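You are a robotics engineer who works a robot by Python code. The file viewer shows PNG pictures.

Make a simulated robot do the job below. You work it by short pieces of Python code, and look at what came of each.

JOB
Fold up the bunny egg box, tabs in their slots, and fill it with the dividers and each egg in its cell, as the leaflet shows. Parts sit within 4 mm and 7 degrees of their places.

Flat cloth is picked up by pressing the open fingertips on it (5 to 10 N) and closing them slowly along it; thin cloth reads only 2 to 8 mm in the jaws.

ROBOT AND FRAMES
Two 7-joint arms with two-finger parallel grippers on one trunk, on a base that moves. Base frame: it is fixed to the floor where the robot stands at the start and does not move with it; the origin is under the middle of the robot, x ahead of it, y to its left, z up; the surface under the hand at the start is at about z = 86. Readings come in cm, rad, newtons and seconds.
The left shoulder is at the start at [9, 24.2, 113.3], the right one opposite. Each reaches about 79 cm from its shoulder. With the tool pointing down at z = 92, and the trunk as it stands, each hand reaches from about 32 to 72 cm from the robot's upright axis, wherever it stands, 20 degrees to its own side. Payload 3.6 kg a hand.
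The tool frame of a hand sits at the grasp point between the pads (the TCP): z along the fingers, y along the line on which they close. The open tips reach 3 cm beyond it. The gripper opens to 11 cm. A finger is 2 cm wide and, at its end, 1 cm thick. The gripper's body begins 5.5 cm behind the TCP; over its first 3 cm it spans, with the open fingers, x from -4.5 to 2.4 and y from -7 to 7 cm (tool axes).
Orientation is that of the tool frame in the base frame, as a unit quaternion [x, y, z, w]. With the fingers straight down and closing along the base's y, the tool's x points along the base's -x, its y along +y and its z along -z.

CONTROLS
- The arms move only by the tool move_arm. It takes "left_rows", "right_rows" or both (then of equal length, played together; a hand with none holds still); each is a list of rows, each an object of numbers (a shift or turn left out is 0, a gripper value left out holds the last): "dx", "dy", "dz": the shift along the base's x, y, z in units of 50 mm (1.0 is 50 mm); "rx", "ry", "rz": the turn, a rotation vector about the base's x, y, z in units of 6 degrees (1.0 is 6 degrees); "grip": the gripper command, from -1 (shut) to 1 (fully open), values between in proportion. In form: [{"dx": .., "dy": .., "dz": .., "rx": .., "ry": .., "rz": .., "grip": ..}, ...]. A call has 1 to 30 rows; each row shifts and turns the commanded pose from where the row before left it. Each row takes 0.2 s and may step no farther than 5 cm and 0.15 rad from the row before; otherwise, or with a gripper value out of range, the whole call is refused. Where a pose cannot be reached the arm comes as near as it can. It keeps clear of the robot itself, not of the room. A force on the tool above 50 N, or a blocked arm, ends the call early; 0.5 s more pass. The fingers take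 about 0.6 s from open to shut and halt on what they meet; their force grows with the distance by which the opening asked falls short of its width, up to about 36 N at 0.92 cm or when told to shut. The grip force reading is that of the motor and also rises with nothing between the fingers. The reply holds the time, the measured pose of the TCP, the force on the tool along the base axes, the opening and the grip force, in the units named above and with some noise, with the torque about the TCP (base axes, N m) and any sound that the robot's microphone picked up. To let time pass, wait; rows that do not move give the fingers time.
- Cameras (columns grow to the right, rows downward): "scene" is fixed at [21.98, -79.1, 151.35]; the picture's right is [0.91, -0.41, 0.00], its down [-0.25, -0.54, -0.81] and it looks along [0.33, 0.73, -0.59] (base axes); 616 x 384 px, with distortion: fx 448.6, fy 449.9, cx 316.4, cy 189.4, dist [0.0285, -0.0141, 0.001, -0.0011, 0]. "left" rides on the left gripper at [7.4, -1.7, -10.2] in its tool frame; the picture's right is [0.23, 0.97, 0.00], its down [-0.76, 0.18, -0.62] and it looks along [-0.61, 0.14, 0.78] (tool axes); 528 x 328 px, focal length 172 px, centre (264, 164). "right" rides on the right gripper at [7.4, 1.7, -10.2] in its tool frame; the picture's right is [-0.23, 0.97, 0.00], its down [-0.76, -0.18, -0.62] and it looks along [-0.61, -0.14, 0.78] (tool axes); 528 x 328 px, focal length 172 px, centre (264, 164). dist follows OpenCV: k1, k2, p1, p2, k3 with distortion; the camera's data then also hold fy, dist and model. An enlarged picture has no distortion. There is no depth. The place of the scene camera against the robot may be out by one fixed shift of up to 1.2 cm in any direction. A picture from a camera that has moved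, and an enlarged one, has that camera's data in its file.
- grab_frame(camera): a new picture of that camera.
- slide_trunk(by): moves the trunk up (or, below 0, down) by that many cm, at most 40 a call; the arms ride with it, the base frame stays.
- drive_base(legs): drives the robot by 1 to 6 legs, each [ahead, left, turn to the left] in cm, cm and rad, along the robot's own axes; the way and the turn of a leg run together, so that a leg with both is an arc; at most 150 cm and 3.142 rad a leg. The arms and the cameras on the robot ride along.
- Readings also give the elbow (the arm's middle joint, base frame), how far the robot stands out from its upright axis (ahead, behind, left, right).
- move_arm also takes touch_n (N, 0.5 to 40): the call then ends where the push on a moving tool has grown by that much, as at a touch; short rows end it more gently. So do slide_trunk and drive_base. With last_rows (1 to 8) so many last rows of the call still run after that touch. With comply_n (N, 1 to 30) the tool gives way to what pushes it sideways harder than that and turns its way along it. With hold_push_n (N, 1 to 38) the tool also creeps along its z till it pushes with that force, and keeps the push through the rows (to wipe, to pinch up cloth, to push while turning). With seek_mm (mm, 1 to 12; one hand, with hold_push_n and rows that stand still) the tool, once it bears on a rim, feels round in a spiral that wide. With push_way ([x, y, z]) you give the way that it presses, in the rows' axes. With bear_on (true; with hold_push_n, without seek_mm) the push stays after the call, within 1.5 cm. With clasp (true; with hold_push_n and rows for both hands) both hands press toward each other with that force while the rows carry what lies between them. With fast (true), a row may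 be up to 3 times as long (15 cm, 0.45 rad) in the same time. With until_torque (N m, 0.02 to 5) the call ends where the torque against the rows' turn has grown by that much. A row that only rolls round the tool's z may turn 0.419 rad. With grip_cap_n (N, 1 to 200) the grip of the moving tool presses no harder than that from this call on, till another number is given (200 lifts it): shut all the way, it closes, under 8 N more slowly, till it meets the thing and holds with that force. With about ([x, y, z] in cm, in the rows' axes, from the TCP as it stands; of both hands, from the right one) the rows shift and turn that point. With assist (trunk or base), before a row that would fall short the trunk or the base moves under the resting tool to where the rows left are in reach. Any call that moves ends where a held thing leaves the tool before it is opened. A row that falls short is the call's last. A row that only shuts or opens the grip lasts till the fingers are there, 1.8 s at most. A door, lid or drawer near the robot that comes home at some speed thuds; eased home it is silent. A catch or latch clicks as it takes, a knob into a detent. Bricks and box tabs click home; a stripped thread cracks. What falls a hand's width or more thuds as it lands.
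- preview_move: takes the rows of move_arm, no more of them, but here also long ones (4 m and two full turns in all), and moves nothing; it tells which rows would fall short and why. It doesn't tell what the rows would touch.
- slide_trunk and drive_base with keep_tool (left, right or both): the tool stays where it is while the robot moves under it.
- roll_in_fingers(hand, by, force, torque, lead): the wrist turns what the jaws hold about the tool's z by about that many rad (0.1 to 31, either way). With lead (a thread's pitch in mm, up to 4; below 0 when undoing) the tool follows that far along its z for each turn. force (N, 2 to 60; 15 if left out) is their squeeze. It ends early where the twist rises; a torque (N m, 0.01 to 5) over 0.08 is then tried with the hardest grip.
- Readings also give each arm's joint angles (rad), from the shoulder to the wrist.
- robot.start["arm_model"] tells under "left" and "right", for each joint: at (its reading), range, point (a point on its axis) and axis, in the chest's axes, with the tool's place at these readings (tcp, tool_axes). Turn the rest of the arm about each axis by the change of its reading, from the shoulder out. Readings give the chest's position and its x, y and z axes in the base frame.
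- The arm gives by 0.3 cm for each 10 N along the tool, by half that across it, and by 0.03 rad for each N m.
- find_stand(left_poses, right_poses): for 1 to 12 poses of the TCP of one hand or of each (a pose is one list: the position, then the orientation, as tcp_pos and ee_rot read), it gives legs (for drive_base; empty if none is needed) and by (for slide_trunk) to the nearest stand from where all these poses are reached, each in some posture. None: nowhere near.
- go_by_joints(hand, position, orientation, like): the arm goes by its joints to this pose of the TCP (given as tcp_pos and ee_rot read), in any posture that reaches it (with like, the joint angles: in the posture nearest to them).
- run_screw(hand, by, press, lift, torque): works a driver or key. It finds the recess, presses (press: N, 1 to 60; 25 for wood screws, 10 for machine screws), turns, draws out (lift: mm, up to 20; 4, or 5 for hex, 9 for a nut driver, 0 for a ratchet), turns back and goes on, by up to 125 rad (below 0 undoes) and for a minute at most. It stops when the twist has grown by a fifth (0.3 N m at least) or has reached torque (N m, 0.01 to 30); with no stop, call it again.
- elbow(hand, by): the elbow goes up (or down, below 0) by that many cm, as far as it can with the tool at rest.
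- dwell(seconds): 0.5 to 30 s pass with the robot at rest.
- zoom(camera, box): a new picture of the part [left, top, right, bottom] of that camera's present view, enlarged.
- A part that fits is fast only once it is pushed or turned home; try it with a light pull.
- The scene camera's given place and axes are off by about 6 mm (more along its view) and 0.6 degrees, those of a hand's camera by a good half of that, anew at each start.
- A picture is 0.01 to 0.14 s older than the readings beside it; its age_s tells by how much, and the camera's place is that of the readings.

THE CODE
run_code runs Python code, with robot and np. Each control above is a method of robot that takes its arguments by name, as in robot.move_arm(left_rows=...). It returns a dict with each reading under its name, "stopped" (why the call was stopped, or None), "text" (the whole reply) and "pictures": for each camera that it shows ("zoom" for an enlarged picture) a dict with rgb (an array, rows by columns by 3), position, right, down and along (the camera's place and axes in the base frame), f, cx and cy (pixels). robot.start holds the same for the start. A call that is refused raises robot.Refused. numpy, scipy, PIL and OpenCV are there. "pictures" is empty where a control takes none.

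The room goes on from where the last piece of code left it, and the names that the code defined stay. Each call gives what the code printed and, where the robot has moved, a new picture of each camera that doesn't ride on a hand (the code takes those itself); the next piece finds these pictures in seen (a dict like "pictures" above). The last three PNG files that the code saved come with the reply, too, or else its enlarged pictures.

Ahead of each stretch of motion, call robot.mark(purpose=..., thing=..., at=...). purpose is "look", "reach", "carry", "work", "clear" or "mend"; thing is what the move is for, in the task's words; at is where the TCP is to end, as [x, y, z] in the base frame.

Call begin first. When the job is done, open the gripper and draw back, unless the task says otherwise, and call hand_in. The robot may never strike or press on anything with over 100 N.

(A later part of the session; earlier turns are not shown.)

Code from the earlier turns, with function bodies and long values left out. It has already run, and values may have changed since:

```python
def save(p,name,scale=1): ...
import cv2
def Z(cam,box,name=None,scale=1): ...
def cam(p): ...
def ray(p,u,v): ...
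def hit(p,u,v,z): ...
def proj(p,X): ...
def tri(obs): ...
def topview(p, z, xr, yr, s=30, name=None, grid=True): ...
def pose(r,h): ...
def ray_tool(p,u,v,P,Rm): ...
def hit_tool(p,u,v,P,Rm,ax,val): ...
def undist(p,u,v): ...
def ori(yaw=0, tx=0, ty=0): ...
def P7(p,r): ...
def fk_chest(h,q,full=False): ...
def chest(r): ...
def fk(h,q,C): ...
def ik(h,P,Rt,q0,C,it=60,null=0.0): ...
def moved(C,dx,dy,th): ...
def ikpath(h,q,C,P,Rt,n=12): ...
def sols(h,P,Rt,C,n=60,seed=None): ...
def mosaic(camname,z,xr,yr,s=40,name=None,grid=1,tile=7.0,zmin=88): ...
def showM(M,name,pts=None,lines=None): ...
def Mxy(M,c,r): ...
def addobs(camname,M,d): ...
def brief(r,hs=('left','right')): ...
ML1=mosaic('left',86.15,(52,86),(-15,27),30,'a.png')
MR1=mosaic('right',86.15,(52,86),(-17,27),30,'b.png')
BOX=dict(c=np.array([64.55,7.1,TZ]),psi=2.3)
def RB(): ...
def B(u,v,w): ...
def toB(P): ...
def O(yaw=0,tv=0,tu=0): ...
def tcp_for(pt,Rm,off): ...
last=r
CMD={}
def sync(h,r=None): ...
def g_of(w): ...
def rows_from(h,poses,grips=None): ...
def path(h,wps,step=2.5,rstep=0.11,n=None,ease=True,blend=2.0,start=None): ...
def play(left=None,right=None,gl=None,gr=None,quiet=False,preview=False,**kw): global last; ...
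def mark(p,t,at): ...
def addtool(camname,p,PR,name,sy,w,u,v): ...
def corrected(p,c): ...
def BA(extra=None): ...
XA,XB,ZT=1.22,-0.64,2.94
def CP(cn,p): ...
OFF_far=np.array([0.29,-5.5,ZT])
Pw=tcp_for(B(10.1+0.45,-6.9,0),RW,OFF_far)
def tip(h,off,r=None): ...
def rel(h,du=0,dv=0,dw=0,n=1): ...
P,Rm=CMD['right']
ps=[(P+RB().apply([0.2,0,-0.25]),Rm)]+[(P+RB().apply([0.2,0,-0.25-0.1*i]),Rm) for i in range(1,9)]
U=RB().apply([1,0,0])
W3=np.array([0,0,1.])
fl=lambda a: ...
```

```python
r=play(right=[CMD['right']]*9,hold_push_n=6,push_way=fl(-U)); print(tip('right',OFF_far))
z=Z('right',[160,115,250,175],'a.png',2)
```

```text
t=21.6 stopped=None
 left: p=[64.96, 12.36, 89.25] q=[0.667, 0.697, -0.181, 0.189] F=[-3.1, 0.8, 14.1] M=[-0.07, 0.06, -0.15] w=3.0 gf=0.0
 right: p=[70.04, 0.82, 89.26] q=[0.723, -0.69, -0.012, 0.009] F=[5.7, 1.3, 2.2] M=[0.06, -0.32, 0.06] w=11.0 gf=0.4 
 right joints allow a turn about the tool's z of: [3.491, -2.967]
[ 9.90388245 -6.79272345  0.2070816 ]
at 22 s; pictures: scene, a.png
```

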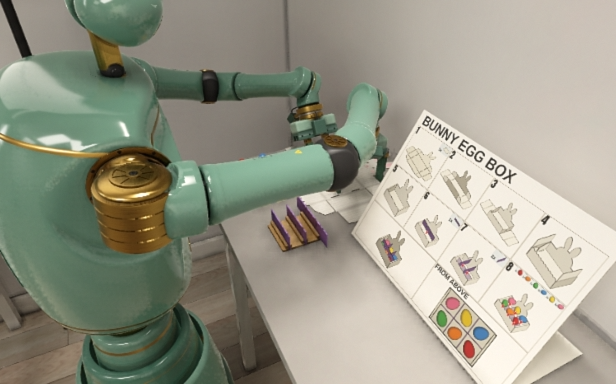

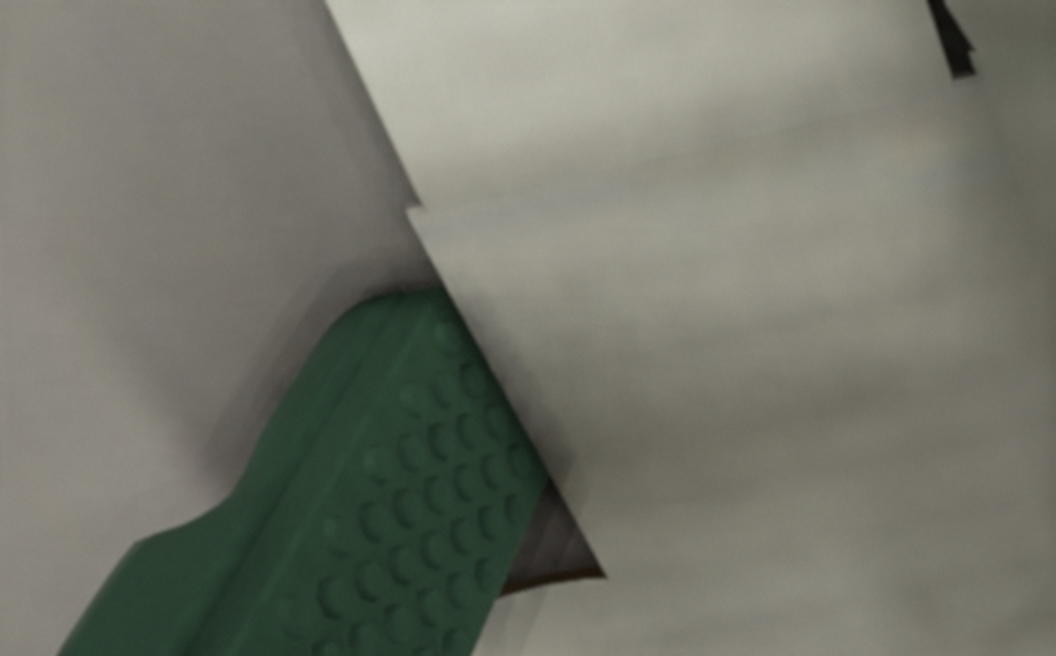

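```python
P0,R0=CMD['right']; Hh=4.7
ps=[(P0-U*Hh*(1-np.cos(t))+W3*Hh*np.sin(t),R0) for t in np.radians([1.5,4,7,10,13,16,19,22])]
mark('work','bunny wall (fold up)',ps[-1][0])
r=play(right=ps,hold_push_n=5,push_way=fl(-U)); print(tip('right',OFF_far))
z=Z('right',[160,115,250,175],'a.png',2)
save(robot.grab_frame(camera='left')['pictures']['left'],'b.png',2); save(robot.grab_frame(camera='right')['pictures']['right'],'c.png',2);
```

```text
t=23.6 stopped=None
 left: p=[64.95, 12.36, 89.25] q=[0.667, 0.697, -0.181, 0.19] F=[-1.2, 0.2, 14.1] M=[-0.07, 0.04, -0.12] w=3.0 gf=0.0
 right: p=[69.08, 0.83, 91.01] q=[0.724, -0.69, -0.014, 0.012] F=[-1.1, 0.0, 0.2] M=[-0.01, 0.02, 0.01] w=11.0 gf=0.1 
 right joints allow a turn about the tool's z of: [3.491, -3.142]
[ 8.92362564 -6.7353313   1.9192184 ]
at 24 s; pictures: scene, a.png, b.png, c.png
```

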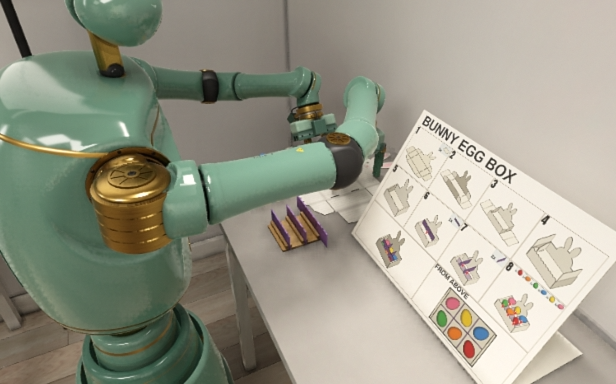

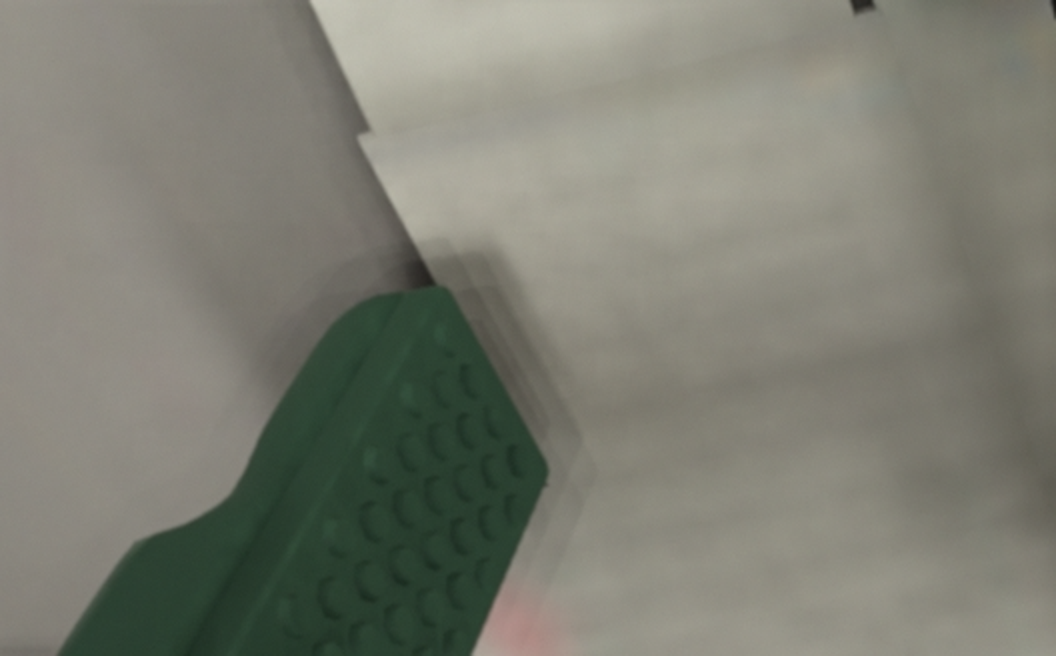

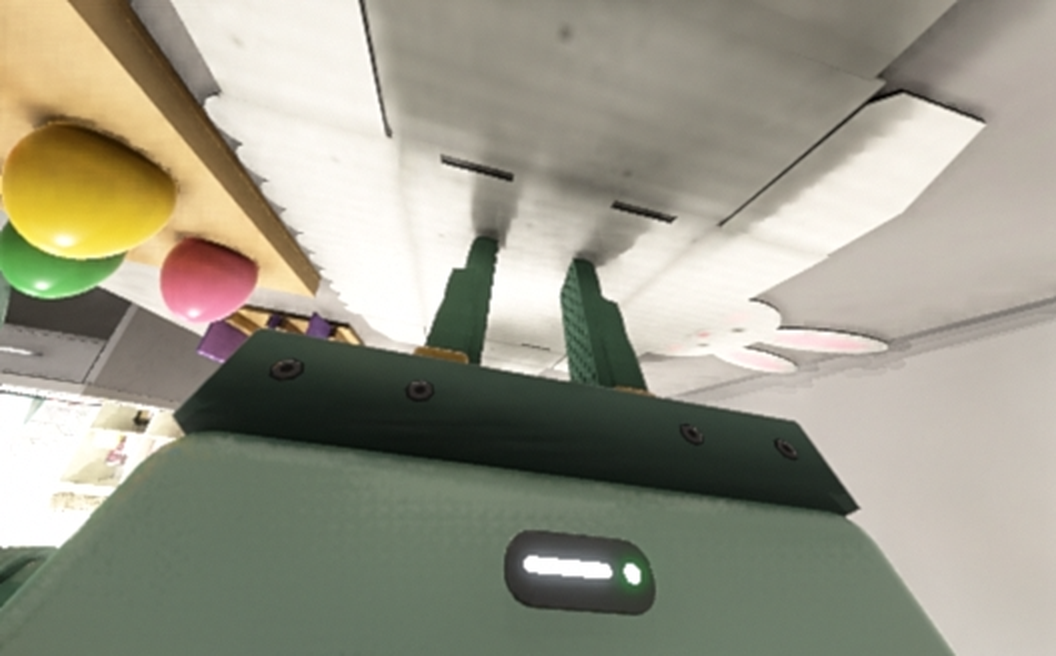

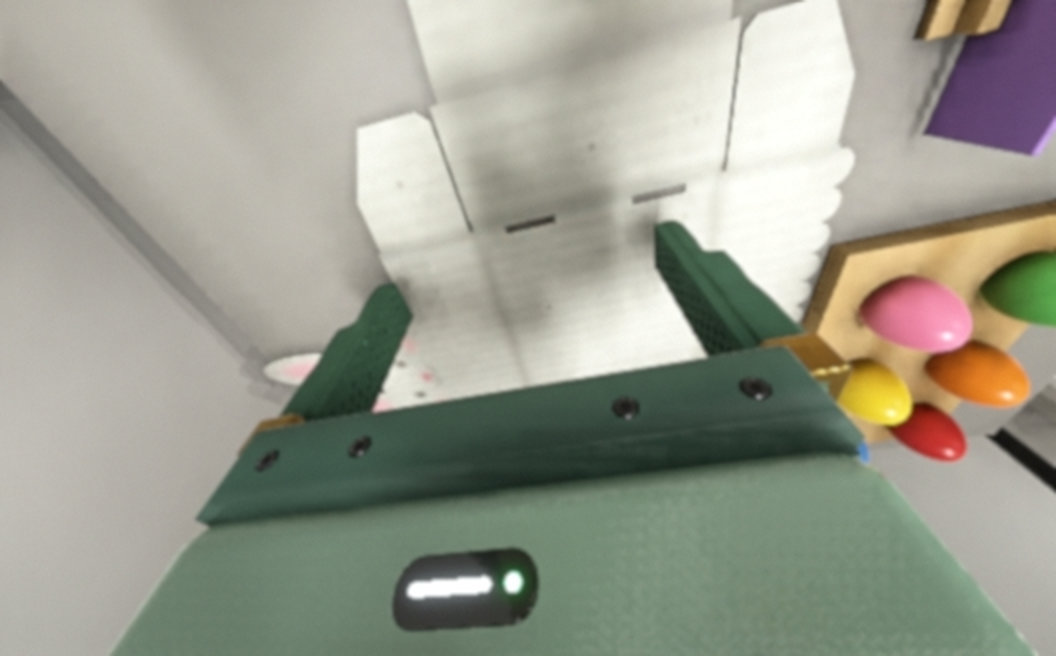

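```python
mark('mend','base of the box (hold it down)',CMD['left'][0])
r=play(left=[CMD['left']]*3,hold_push_n=24,push_way=[0,0,-1],bear_on=True,quiet=True)
RW=O(90,0,1.3)
p1=tcp_for(B(10.25,-6.8,0.9),RW,OFF_far); p2=tcp_for(B(10.3,-6.8,-0.05),RW,OFF_far)
mark('mend','edge of the bunny wall',p2)
ps=path('right',[(p1,RW),(p2,RW)],step=0.6,blend=0.3)
r=play(right=ps+[ps[-1]]*2); print(tip('right',OFF_far),tip('right',[.29,5.5,ZT]),tip('left',[XA,0,ZT]))
z=Z('right',[160,115,250,175],'a.png',2)
z=Z('right',[300,90,390,150],'b.png',2)
```

```text
t=26.3 stopped=None
 left: p=[64.94, 12.38, 89.24] q=[0.667, 0.696, -0.182, 0.192] F=[-0.5, 2.3, 23.2] M=[-0.1, 0.09, -0.14] w=3.0 gf=0.1
 right: p=[70.49, 0.93, 89.03] q=[0.721, -0.693, -0.004, 0.007] F=[-0.6, 0.6, 6.0] M=[0.02, -0.05, 0.04] w=10.99 gf=0.0 
 right joints allow a turn about the tool's z of: [3.491, -2.967]
[10.3990465  -6.76860798  0.05552715] [-0.59941794 -6.7038085   0.22751849] [-0.06858369  4.80393923  0.13911691]
at 26 s; pictures: scene, a.png, b.png
```

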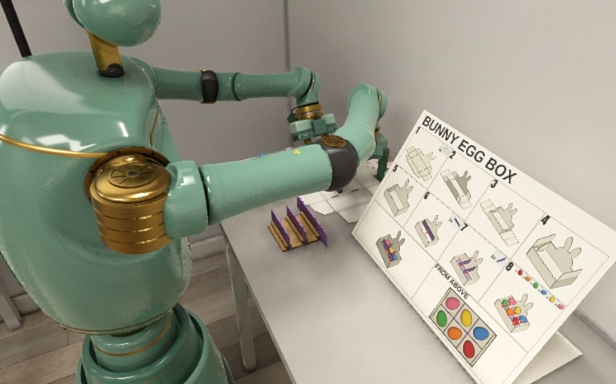

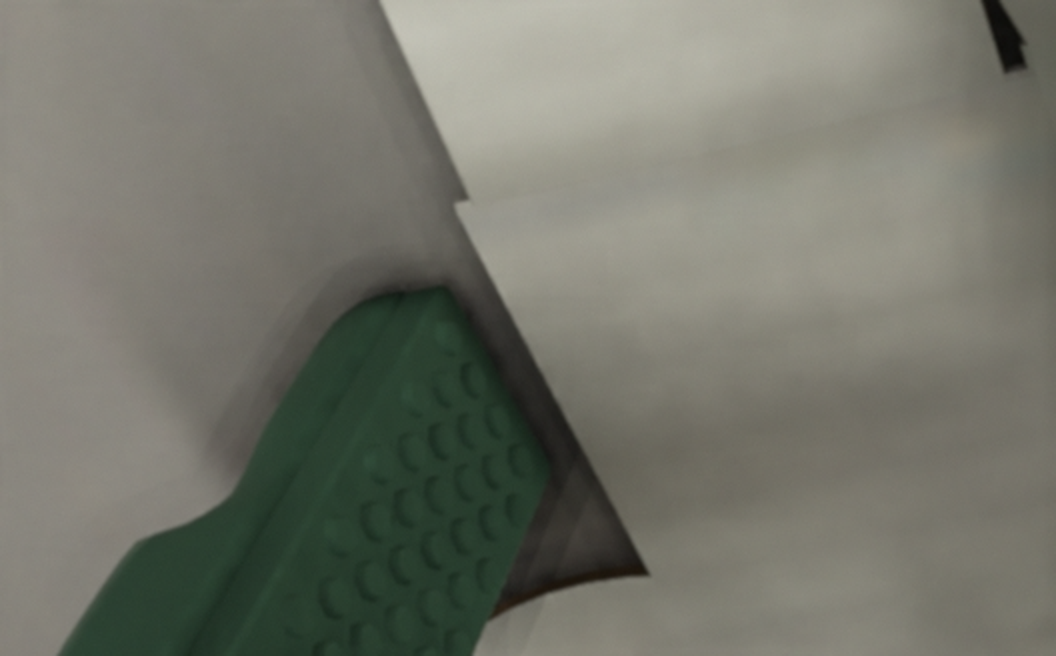

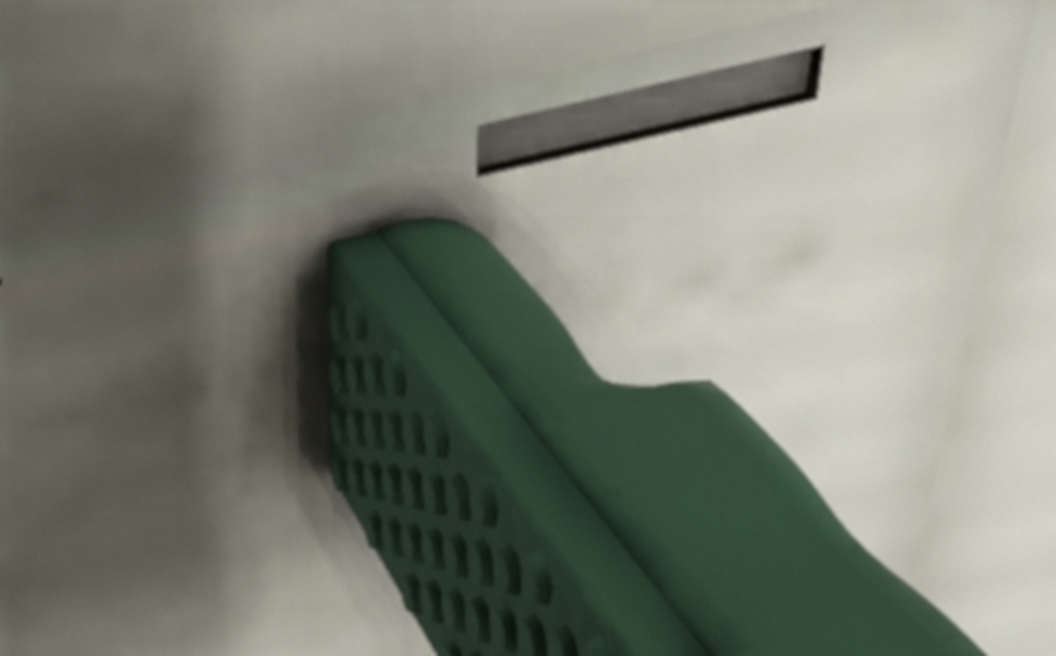

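```python
RW=O(90,0,2.0)
mark('mend','edge of the bunny wall',tcp_for(B(9.7,-6.8,0),RW,OFF_far))
ps=[(tcp_for(B(u,-6.8,-0.03),RW,OFF_far),RW) for u in (10.15,10.0,9.85,9.7,9.6,9.6,9.6)]
r=play(right=ps); print(tip('right',OFF_far),tip('right',[.29,5.5,ZT]))
z=Z('right',[160,115,250,175],'a.png',2)
```

```text
t=27.8 stopped=None
 left: p=[64.94, 12.38, 89.24] q=[0.667, 0.696, -0.183, 0.192] F=[-2.3, 1.3, 24.0] M=[-0.13, 0.11, -0.1] w=3.0 gf=0.2
 right: p=[70.04, 1.04, 89.14] q=[0.72, -0.694, -0.005, 0.008] F=[7.1, 1.5, 2.9] M=[0.04, -0.39, 0.04] w=11.0 gf=0.3 
 right joints allow a turn about the tool's z of: [3.491, -2.967]
[ 9.94498555 -6.6535532   0.15013796] [-1.05272193 -6.55759888  0.35317258]
at 28 s; pictures: scene, a.png
```

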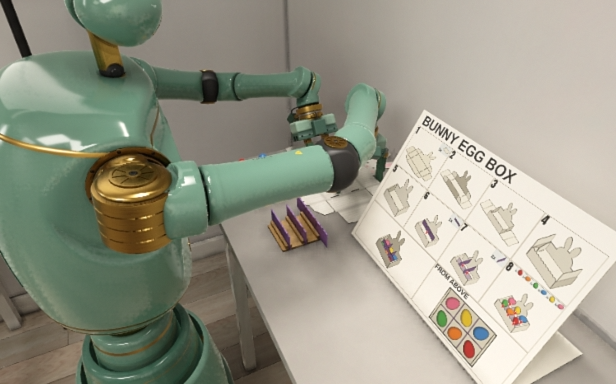

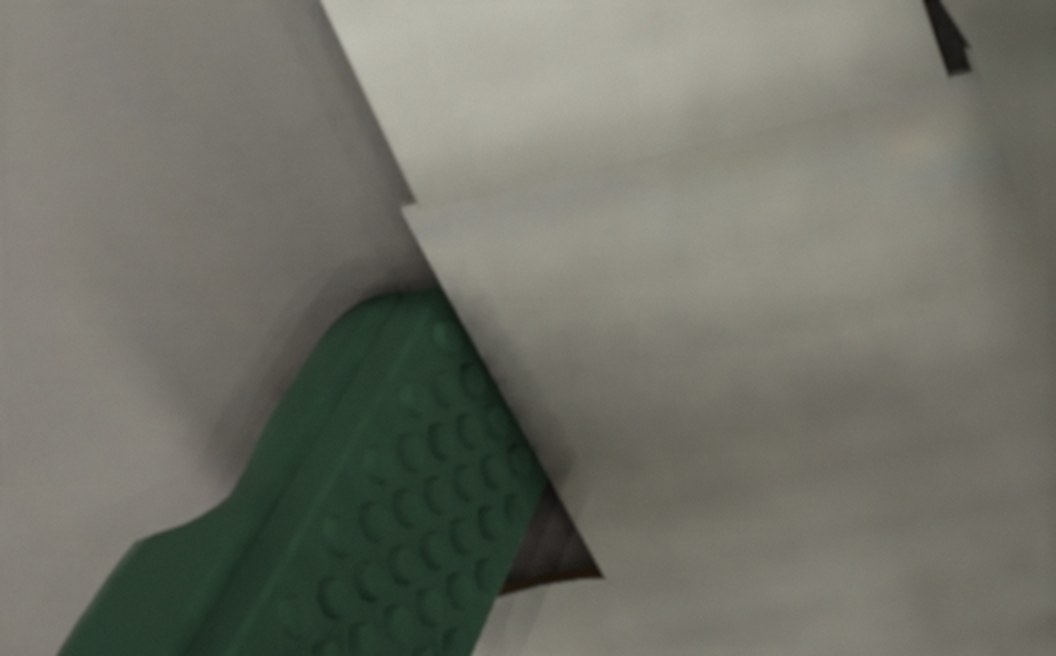

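```python
mark('work','bunny wall (fold up)',tcp_for(B(9.4,-6.8,0.7),RW,OFF_far))
ps=[(tcp_for(B(u,-6.8,w),RW,OFF_far),RW) for u,w in ((9.5,0.12),(9.45,0.4),(9.42,0.7))]
r=play(right=ps); print(tip('right',OFF_far),tip('right',[.29,5.5,ZT]))
z=Z('right',[160,115,250,175],'a.png',2)
z=Z('left',[320,120,460,210],'b.png',2)
```

```text
t=29.5 stopped=None
 left: p=[64.91, 12.38, 89.24] q=[0.668, 0.695, -0.183, 0.192] F=[-2.6, 2.0, 24.3] M=[-0.12, 0.13, -0.21] w=3.01 gf=0.1
 right: p=[69.7, 0.7, 89.64] q=[0.721, -0.693, -0.011, 0.014] F=[-0.4, -0.8, 0.1] M=[0.02, 0.0, -0.01] w=11.0 gf=0.1 
 right joints allow a turn about the tool's z of: [3.491, -2.967]
[ 9.53848286 -6.96113384  0.55808225] [-1.4544221  -6.89601526  0.94769768]
at 30 s; pictures: scene, a.png, b.png
```

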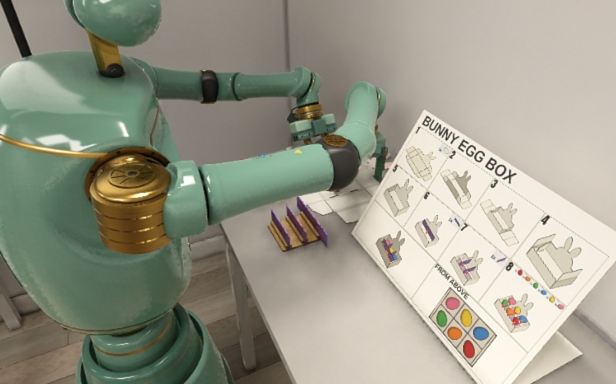

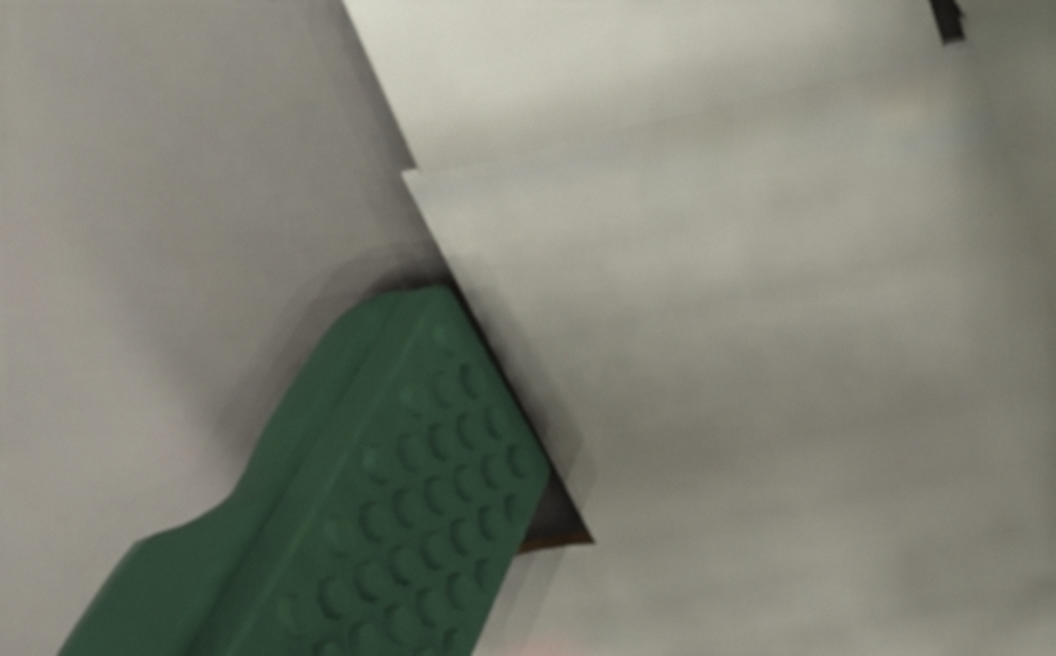

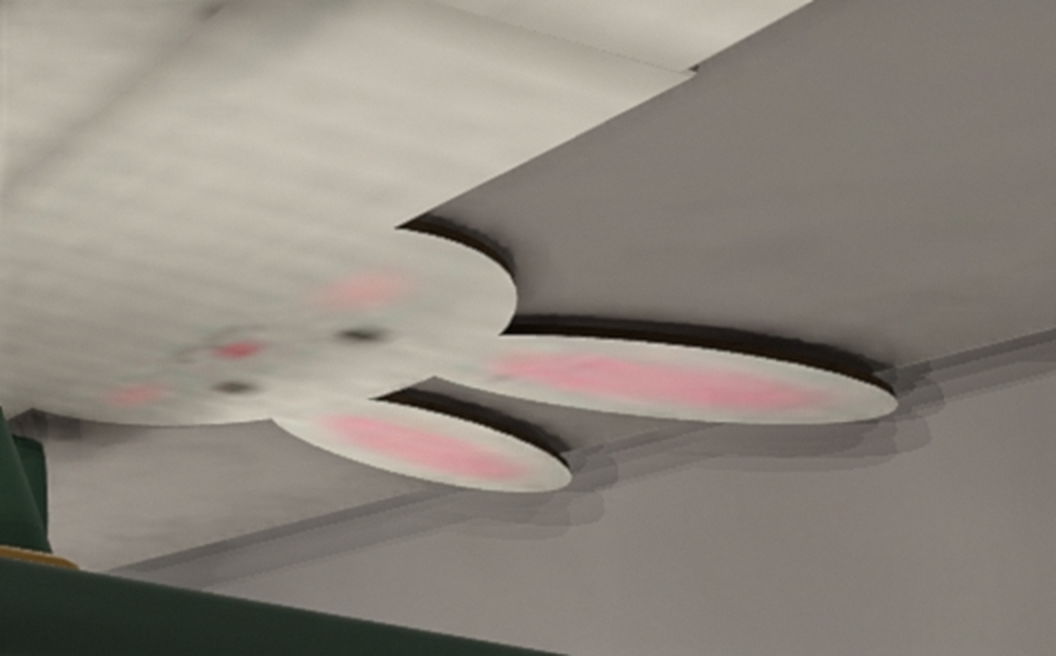

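```python
zc=CP('left',z)
print('ear tip on card plane',toB(hit(zc,897/2,402/2,86.12)).round(2),'head corner',toB(hit(zc,396/2,227/2,86.12)).round(2),'wBL',toB(hit(zc,694/2,73/2,86.12)).round(2))
def mosaicC(cn,zz,xr,yr,s,name=None):
    global Z
    Z0=Z
    def Zc(c,b,name=None,scale=1): return CP(c,Z0(c,b))
    Z=Zc
    try: M=mosaic(cn,zz,xr,yr,s,None)
    finally: Z=Z0
    if name: showM(M,name)
    return M
HB=dict(b=5.38,a=8.22)
def outline():
    a,b=8.22,5.38
    half=[(-10.0,a),(-9.9,10.7),(-8.37,13.15),(-5.8,13.15),(-5.5,12.8),(-5.5,8.3),(-5.42,8.3),(-5.42,13.15),(-5.1,13.15),(-4.87,18.21),(4.87,18.21),(5.1,13.15),(5.42,13.15),(5.42,8.3),(5.5,8.3),(5.5,12.8),(5.8,13.15),(8.37,13.15),(9.9,10.7),(10.09,a),(10.1,4.39)]
    return [half,[(u,-v) for u,v in half]]+[[(su*2.85+du,sv*7.975+dv) for du,dv in((-1.13,-.16),(1.13,-.16),(1.13,.16),(-1.13,.16),(-1.13,-.16))] for su in(1,-1) for sv in(1,-1)]
def drawM(M,name,polys):
    M2=dict(M); im=M['img'].copy()
    for pl in polys:
        P=np.array([B(u,v,0) for u,v in pl]); q=np.c_[(M['yr'][1]-P[:,1])*M['s'],(M['xr'][1]-P[:,0])*M['s']]
        cv2.polylines(im,[np.round(q*8).astype(np.int32)],False,(0,120,255),1,cv2.LINE_AA,3)
    M2['img']=im; showM(M2,name)
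M=mosaicC('right',86.12,(53,87),(-13,18),34); drawM(M,'a.png',outline())
M=mosaicC('left',86.12,(53,87),(-8,24),34); drawM(M,'b.png',outline())
```

```text
ear tip on card plane [20.25  2.4   0.17] head corner [10.11  4.08  0.17] wBL [10.12  7.92  0.17]
at 30 s; pictures: a.png, b.png
```

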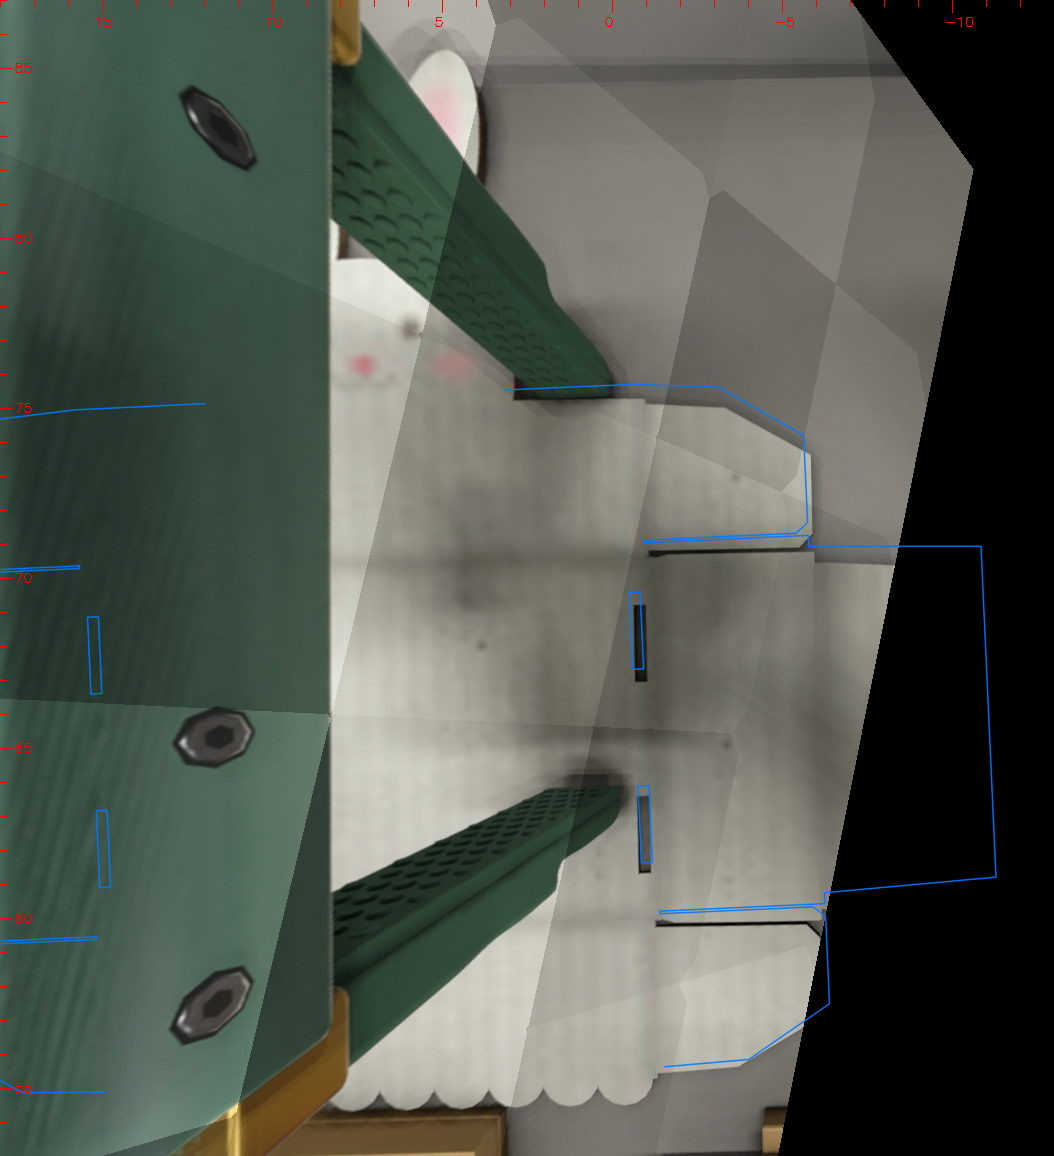

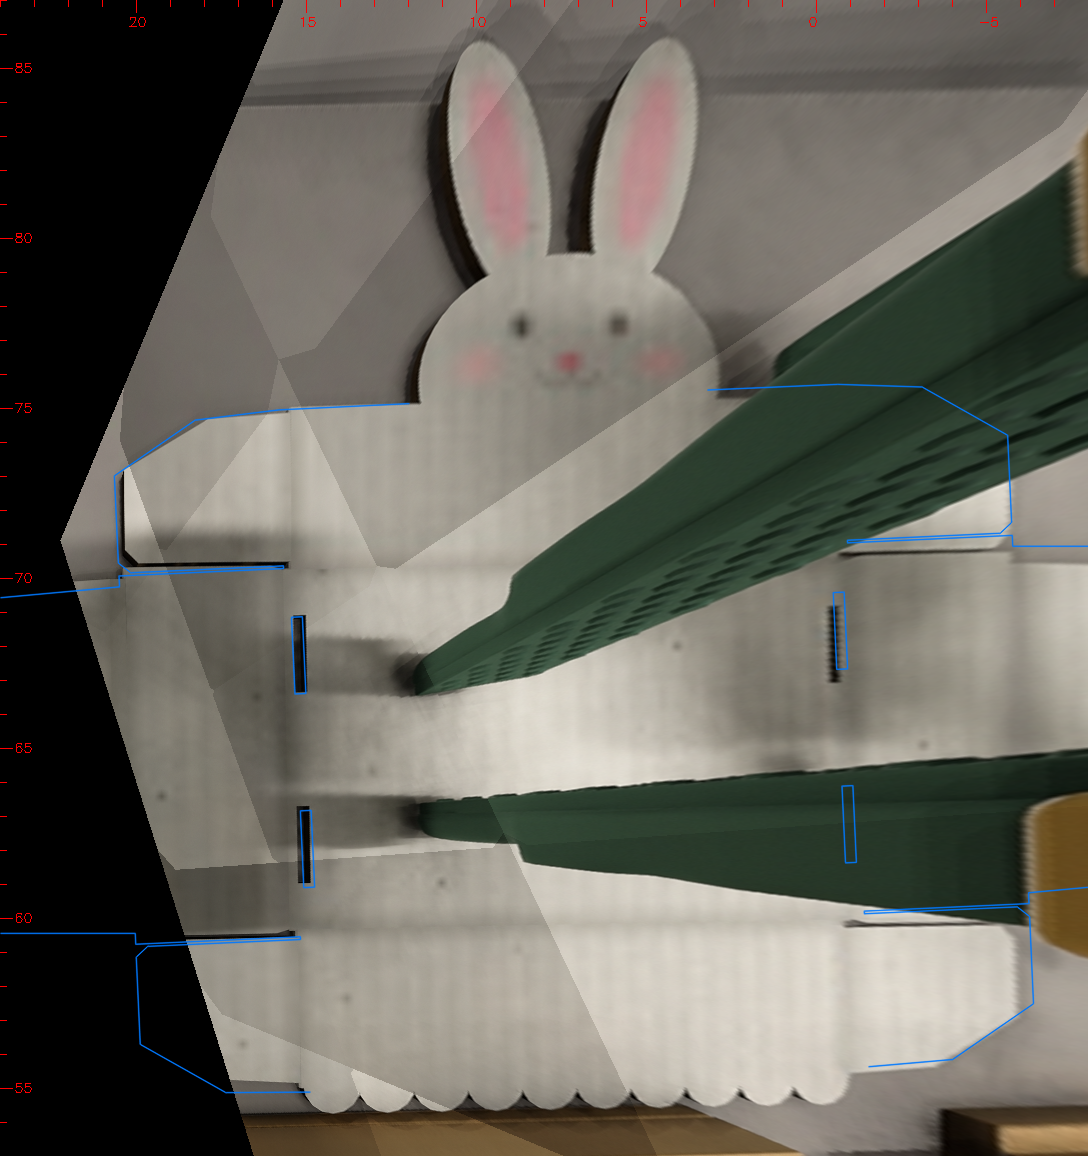

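```python
BOX['c']=np.array([65.11,7.12,85.97]); BOX['psi']=1.2
for Mx,cn,pts in((ML1,'left',[(57,900),(52,700),(46,200)]),(MR1,'right',[(68,930),(58,400),(50,130)])):
    for c_,r_ in pts:
        p=Mx['pics'][0]; uv=proj(p,Mxy(Mx,c_,r_)); print(cn,hit(CP(cn,p),*uv,85.97).round(2))
RHr=O(90,-30); PHr=tcp_for(B(0,-4.5,0.17),RHr,[XA,0,ZT])
sync('right'); P,Rm=CMD['right']
pr=path('right',[(P+[0,0,1.5],Rm),(PHr+[0,0,1.6],RHr),(PHr+[0,0,0.4],RHr)],step=1.5,blend=1.5)
print(len(pr)); play(right=pr,gr=g_of(3),preview=True)
mark('reach','base of the box (to slide and hold it)',PHr)
r=play(right=pr,gr=[1,1]+[g_of(3)])
r=play(right=[CMD['right']]*4,hold_push_n=5,push_way=[0,0,-1]); print(tip('right',[XA,0,ZT]))
```

```text
left [56.29 25.   85.97]
left [62.97 25.25 85.97]
left [79.7  25.63 85.97]
right [55.6  24.74 85.97]
right [73.39 25.05 85.97]
right [82.5  25.3  85.97]
10
every row is in reach
t=32.0 stopped=None
 left: p=[64.91, 12.38, 89.24] q=[0.668, 0.695, -0.183, 0.192] F=[-2.7, 1.7, 24.0] M=[-0.1, 0.09, -0.17] w=3.01 gf=0.2
 right: p=[65.13, 2.28, 89.77] q=[0.693, -0.673, -0.183, -0.183] F=[-0.1, 0.3, 0.8] M=[0.01, 0.0, 0.01] w=2.98 gf=0.0 
 right joints allow a turn about the tool's z of: [3.84, -2.967]
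t=32.9 stopped=None
 left: p=[64.91, 12.38, 89.24] q=[0.667, 0.696, -0.183, 0.193] F=[-1.3, 2.7, 23.9] M=[-0.08, 0.12, -0.18] w=3.01 gf=0.1
 right: p=[65.11, 2.26, 89.41] q=[0.692, -0.673, -0.184, -0.183] F=[-0.6, -1.4, 5.3] M=[-0.04, 0.07, 0.04] w=3.01 gf=1.1 
 right joints allow a turn about the tool's z of: [3.84, -2.967]
[-0.08632331 -4.44024041  0.28461466]
at 33 s; pictures: scene
```

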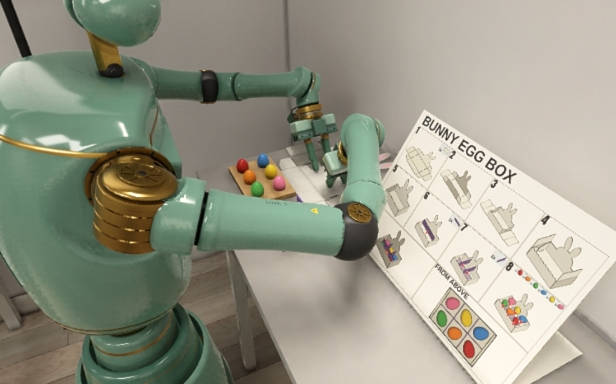

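```python
BOXold=dict(BOX)
BOX=dict(c=np.array([65.4,21.1,85.97]),psi=1.2)
lam=40; RF=O(-90,0,-lam)
print(RF.as_matrix().round(2))
wF=5.0; OFFn=np.array([0.29,-wF/2,ZT])   # near pad's tip edge
print('near pad side',RF.apply([0,-1,0]).round(2))
pre=tcp_for(B(-13.2,6.7,2.7),RF,OFFn)
sync('left'); P,Rm=CMD['left']
pl=path('left',[(P+[0,1.5,3],Rm),(pre+[1.5,-1,2.0],RF),(pre,RF)],step=2.5,blend=3)
print(len(pl),pre); play(left=pl,gl=g_of(wF),preview=True)
mark('reach','front wall of the box',pre)
r=play(left=pl,gl=[g_of(3)]*2+[g_of(wF)]); print(r['left_elbow'],r['left_joint angles'])
P,Rm=CMD['right']
pr=path('right',[(P+[0.2,1.5,0],Rm),(P+[0.3,7,0],Rm)],step=1.0,blend=0)
mark('work','box blank (slide to the table edge)',P+[0.3,14,0])
r=play(right=pr,hold_push_n=5,push_way=[0,0,-1])
save(robot.grab_frame(camera='left')['pictures']['left'],'b.png',2); save(robot.grab_frame(camera='right')['pictures']['right'],'c.png',2);
```

```text
[[-0.02  0.77  0.64]
 [ 1.    0.02  0.01]
 [-0.    0.64 -0.77]]
near pad side [-0.77 -0.02 -0.64]
14 [52.09396405 27.23268441 92.52913969]
left hand would fall short: row 11, 12, 13, 14 (row 11: joint 4 at its end (1 is at the shoulder); short by 0.9 cm and 0.052 rad; the last pose is in reach with the trunk moved by 5.0 cm; with assist the robot looks for a place from which the rows are in reach)
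t=36.0 stopped=None
 left: p=[55.26, 24.5, 93.02] q=[0.662, 0.687, 0.189, 0.231] F=[-0.3, -0.2, 0.4] M=[0.02, -0.01, 0.0] w=5.04 gf=0.1
 right: p=[65.25, 2.24, 89.26] q=[0.692, -0.673, -0.184, -0.183] F=[-1.0, -1.8, 6.7] M=[0.01, 0.09, 0.08] w=2.99 gf=0.0 
 left hand out of reach, approached as far as the arm can: row 11 (row 11: joint 4 at its end (1 is at the shoulder); short by 0.9 cm and 0.052 rad) | left joints allow a turn about the tool's z of: [3.316, -2.793]
[33.16, 51.87, 105.84] [1.131, 1.171, -1.084, 2.51, 1.325, -1.756, 0.271]
t=38.4 stopped=None
 left: p=[55.29, 24.52, 93.0] q=[0.662, 0.687, 0.189, 0.231] F=[-0.1, -0.9, 1.4] M=[0.0, -0.01, -0.01] w=5.04 gf=0.1
 right: p=[65.51, 9.47, 89.31] q=[0.693, -0.673, -0.184, -0.181] F=[-0.1, -2.6, 4.5] M=[-0.04, 0.01, 0.01] w=2.97 gf=0.0 
 right joints allow a turn about the tool's z of: [3.665, -2.967]
at 38 s; pictures: scene, b.png, c.png
```

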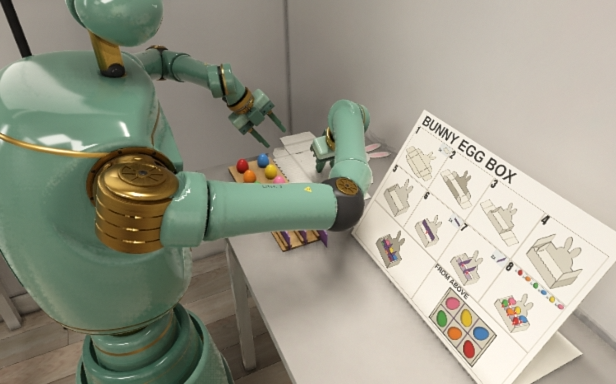

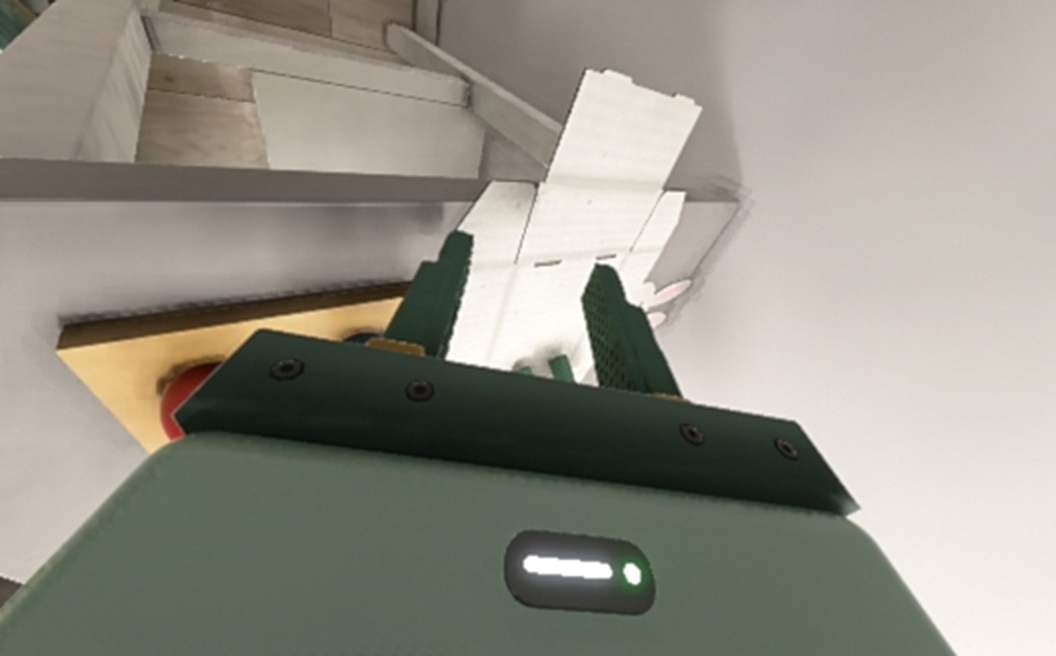

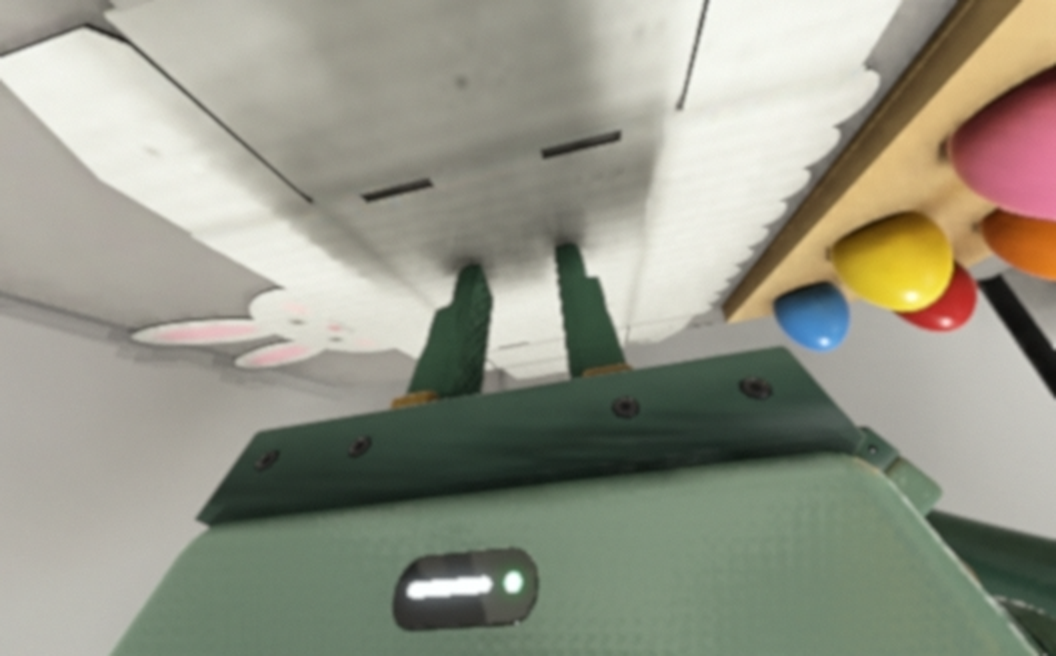

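```python
sync('left')
_play=play
def play(left=None,right=None,gl=None,gr=None,quiet=False,preview=False,check=True,**kw):
    if check and not preview:
        ps={'left':left,'right':right}; N=max(len(p) for p in ps.values() if p)
        k=max(1,int(np.ceil(N/30))); a={}
        for h,p in ps.items():
            if p: p=list(p)+[p[-1]]*(N-len(p)); a[h+'_rows']=rows_from(h,p[::-1][::k][::-1])
        t=robot.preview_move(**a)['text']
        if 'short' in t: print('NOT RUN:',t); raise RuntimeError('short')
    return _play(left,right,gl,gr,quiet,preview,**kw)
P,Rm=CMD['right']
pr=path('right',[(P+[0.0,6.8,0],Rm)],step=1.2,blend=0)
r=play(right=pr,hold_push_n=5,push_way=[0,0,-1],quiet=True)
mark('work','base of the box (hold it down)',CMD['right'][0])
r=play(right=[CMD['right']]*4,hold_push_n=20,push_way=[0,0,-1],bear_on=True)
M=mosaicC('right',86.14,(52,88),(5,32),32); drawM(M,'a.png',outline())
Ml=mosaicC('left',86.14,(52,88),(12,42),32); drawM(Ml,'b.png',outline())
```

```text
t=41.7 stopped=None
 left: p=[55.1, 24.46, 92.97] q=[0.662, 0.687, 0.19, 0.231] F=[0.0, 0.0, -0.3] M=[-0.06, -0.03, 0.01] w=5.04 gf=0.1
 right: p=[65.55, 16.1, 89.16] q=[0.693, -0.672, -0.186, -0.185] F=[1.8, -2.4, 21.6] M=[0.03, 0.09, 0.05] w=2.96 gf=0.0 
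 right joints allow a turn about the tool's z of: [3.665, -2.793]
at 42 s; pictures: scene, a.png, b.png
```

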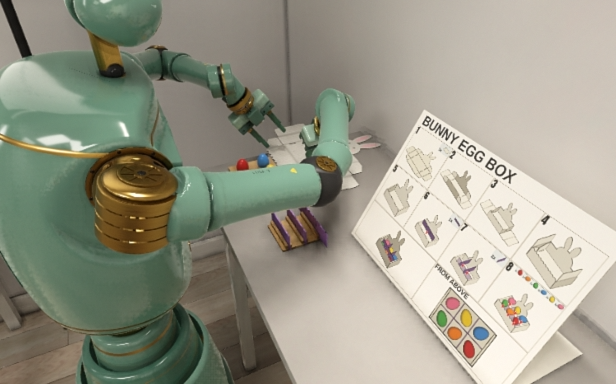

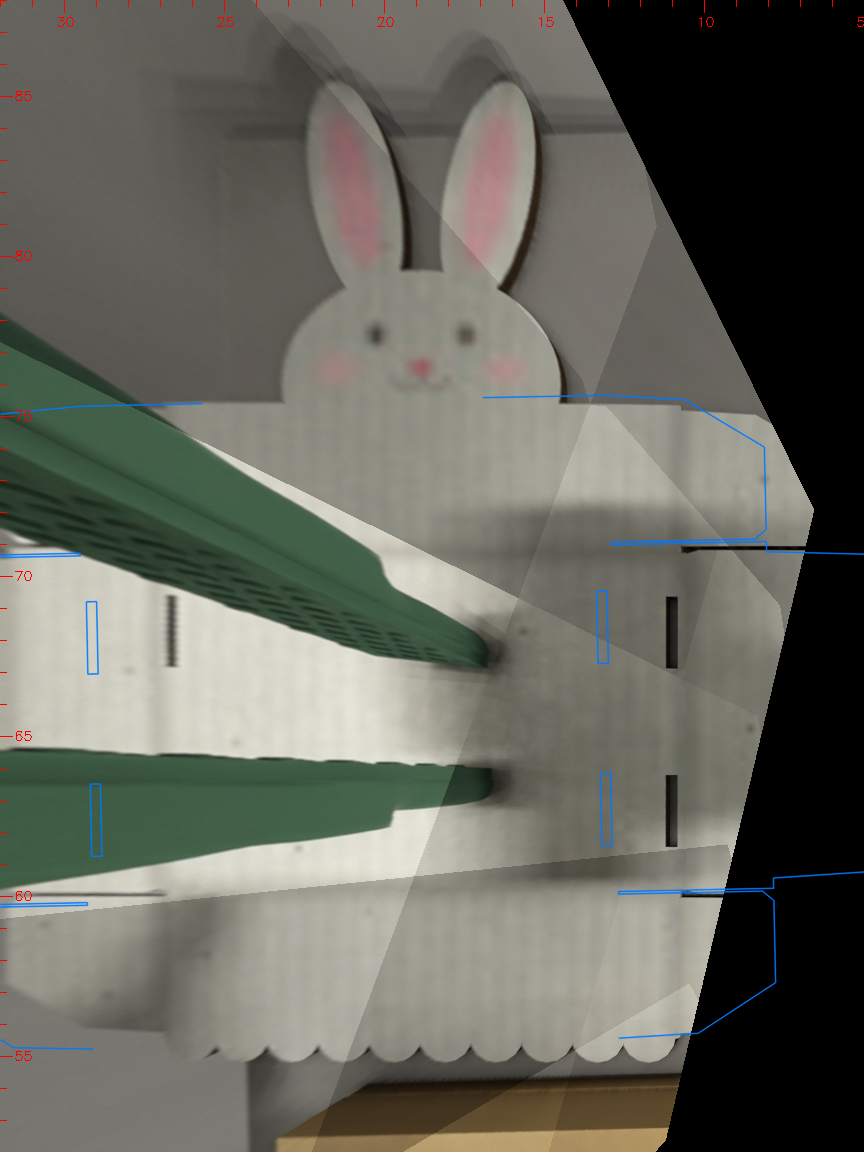

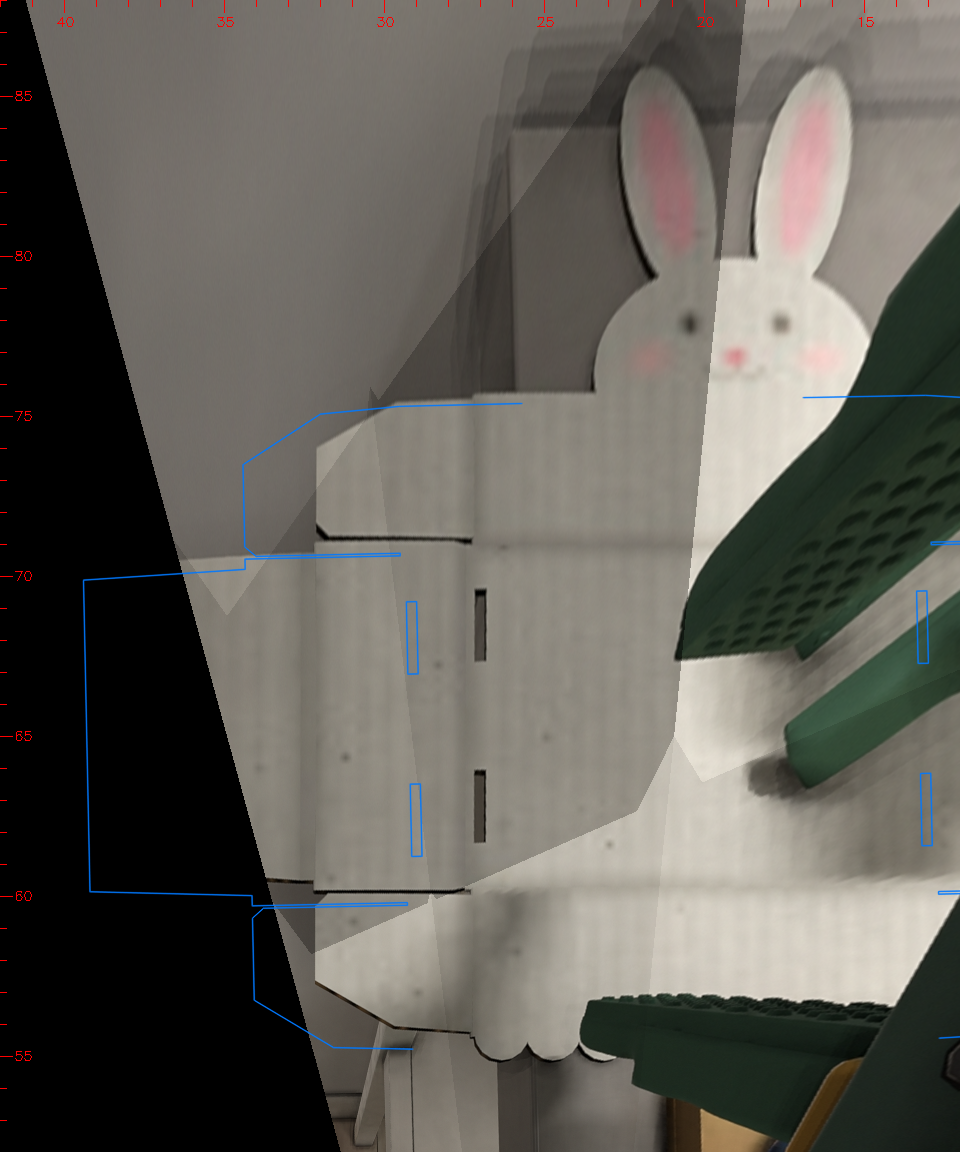

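```python
BOX=dict(c=np.array([65.55,19.0,85.97]),psi=0.0)
U=RB().apply([1,0,0]); V=RB().apply([0,1,0])
lam=30; RF=O(-90,0,-lam); vF=7.8
def front_tip(th,R_=5.35,e=1.6,lam=30):
    t=np.radians(th); l=np.radians(lam); d=np.array([-np.cos(t),np.sin(t)]); n=np.array([-np.sin(t),-np.cos(t)])
    q=np.array([-5.38,0.12])+0.12*n+(R_*d+e*np.array([np.sin(l),-np.cos(l)]) if th<=90-lam else (R_-e)*d)
    return q
T=lambda u,w:(tcp_for(B(u,vF,w),RF,OFFn),RF)
q0=front_tip(0); print(q0,tip('left',OFFn))
pl=path('left',[T(-11.2,1.6),T(-11.2,-1.0),T(q0[0]-0.45,q0[1]-0.1)],step=1.0,blend=0.6)
mark('reach','front wall of the box',pl[-1][0])
r=play(left=pl); print(tip('left',OFFn))
z=Z('left',[170,70,330,170],'a.png',2)
```

```text
[-9.93       -1.38564065] [-10.83669586   5.49011658   3.14938196]
t=43.8 stopped=None
 left: p=[55.69, 26.37, 88.31] q=[0.684, 0.682, 0.185, 0.182] F=[0.2, 0.0, 0.2] M=[0.03, 0.03, 0.0] w=5.04 gf=0.1
 right: p=[65.55, 16.11, 89.17] q=[0.692, -0.673, -0.185, -0.184] F=[2.4, -1.8, 19.2] M=[0.1, 0.07, 0.0] w=2.96 gf=0.0 
 left joints allow a turn about the tool's z of: [3.142, -2.967]
[-10.54948585   7.67946249  -1.45559511]
at 44 s; pictures: scene, a.png
```

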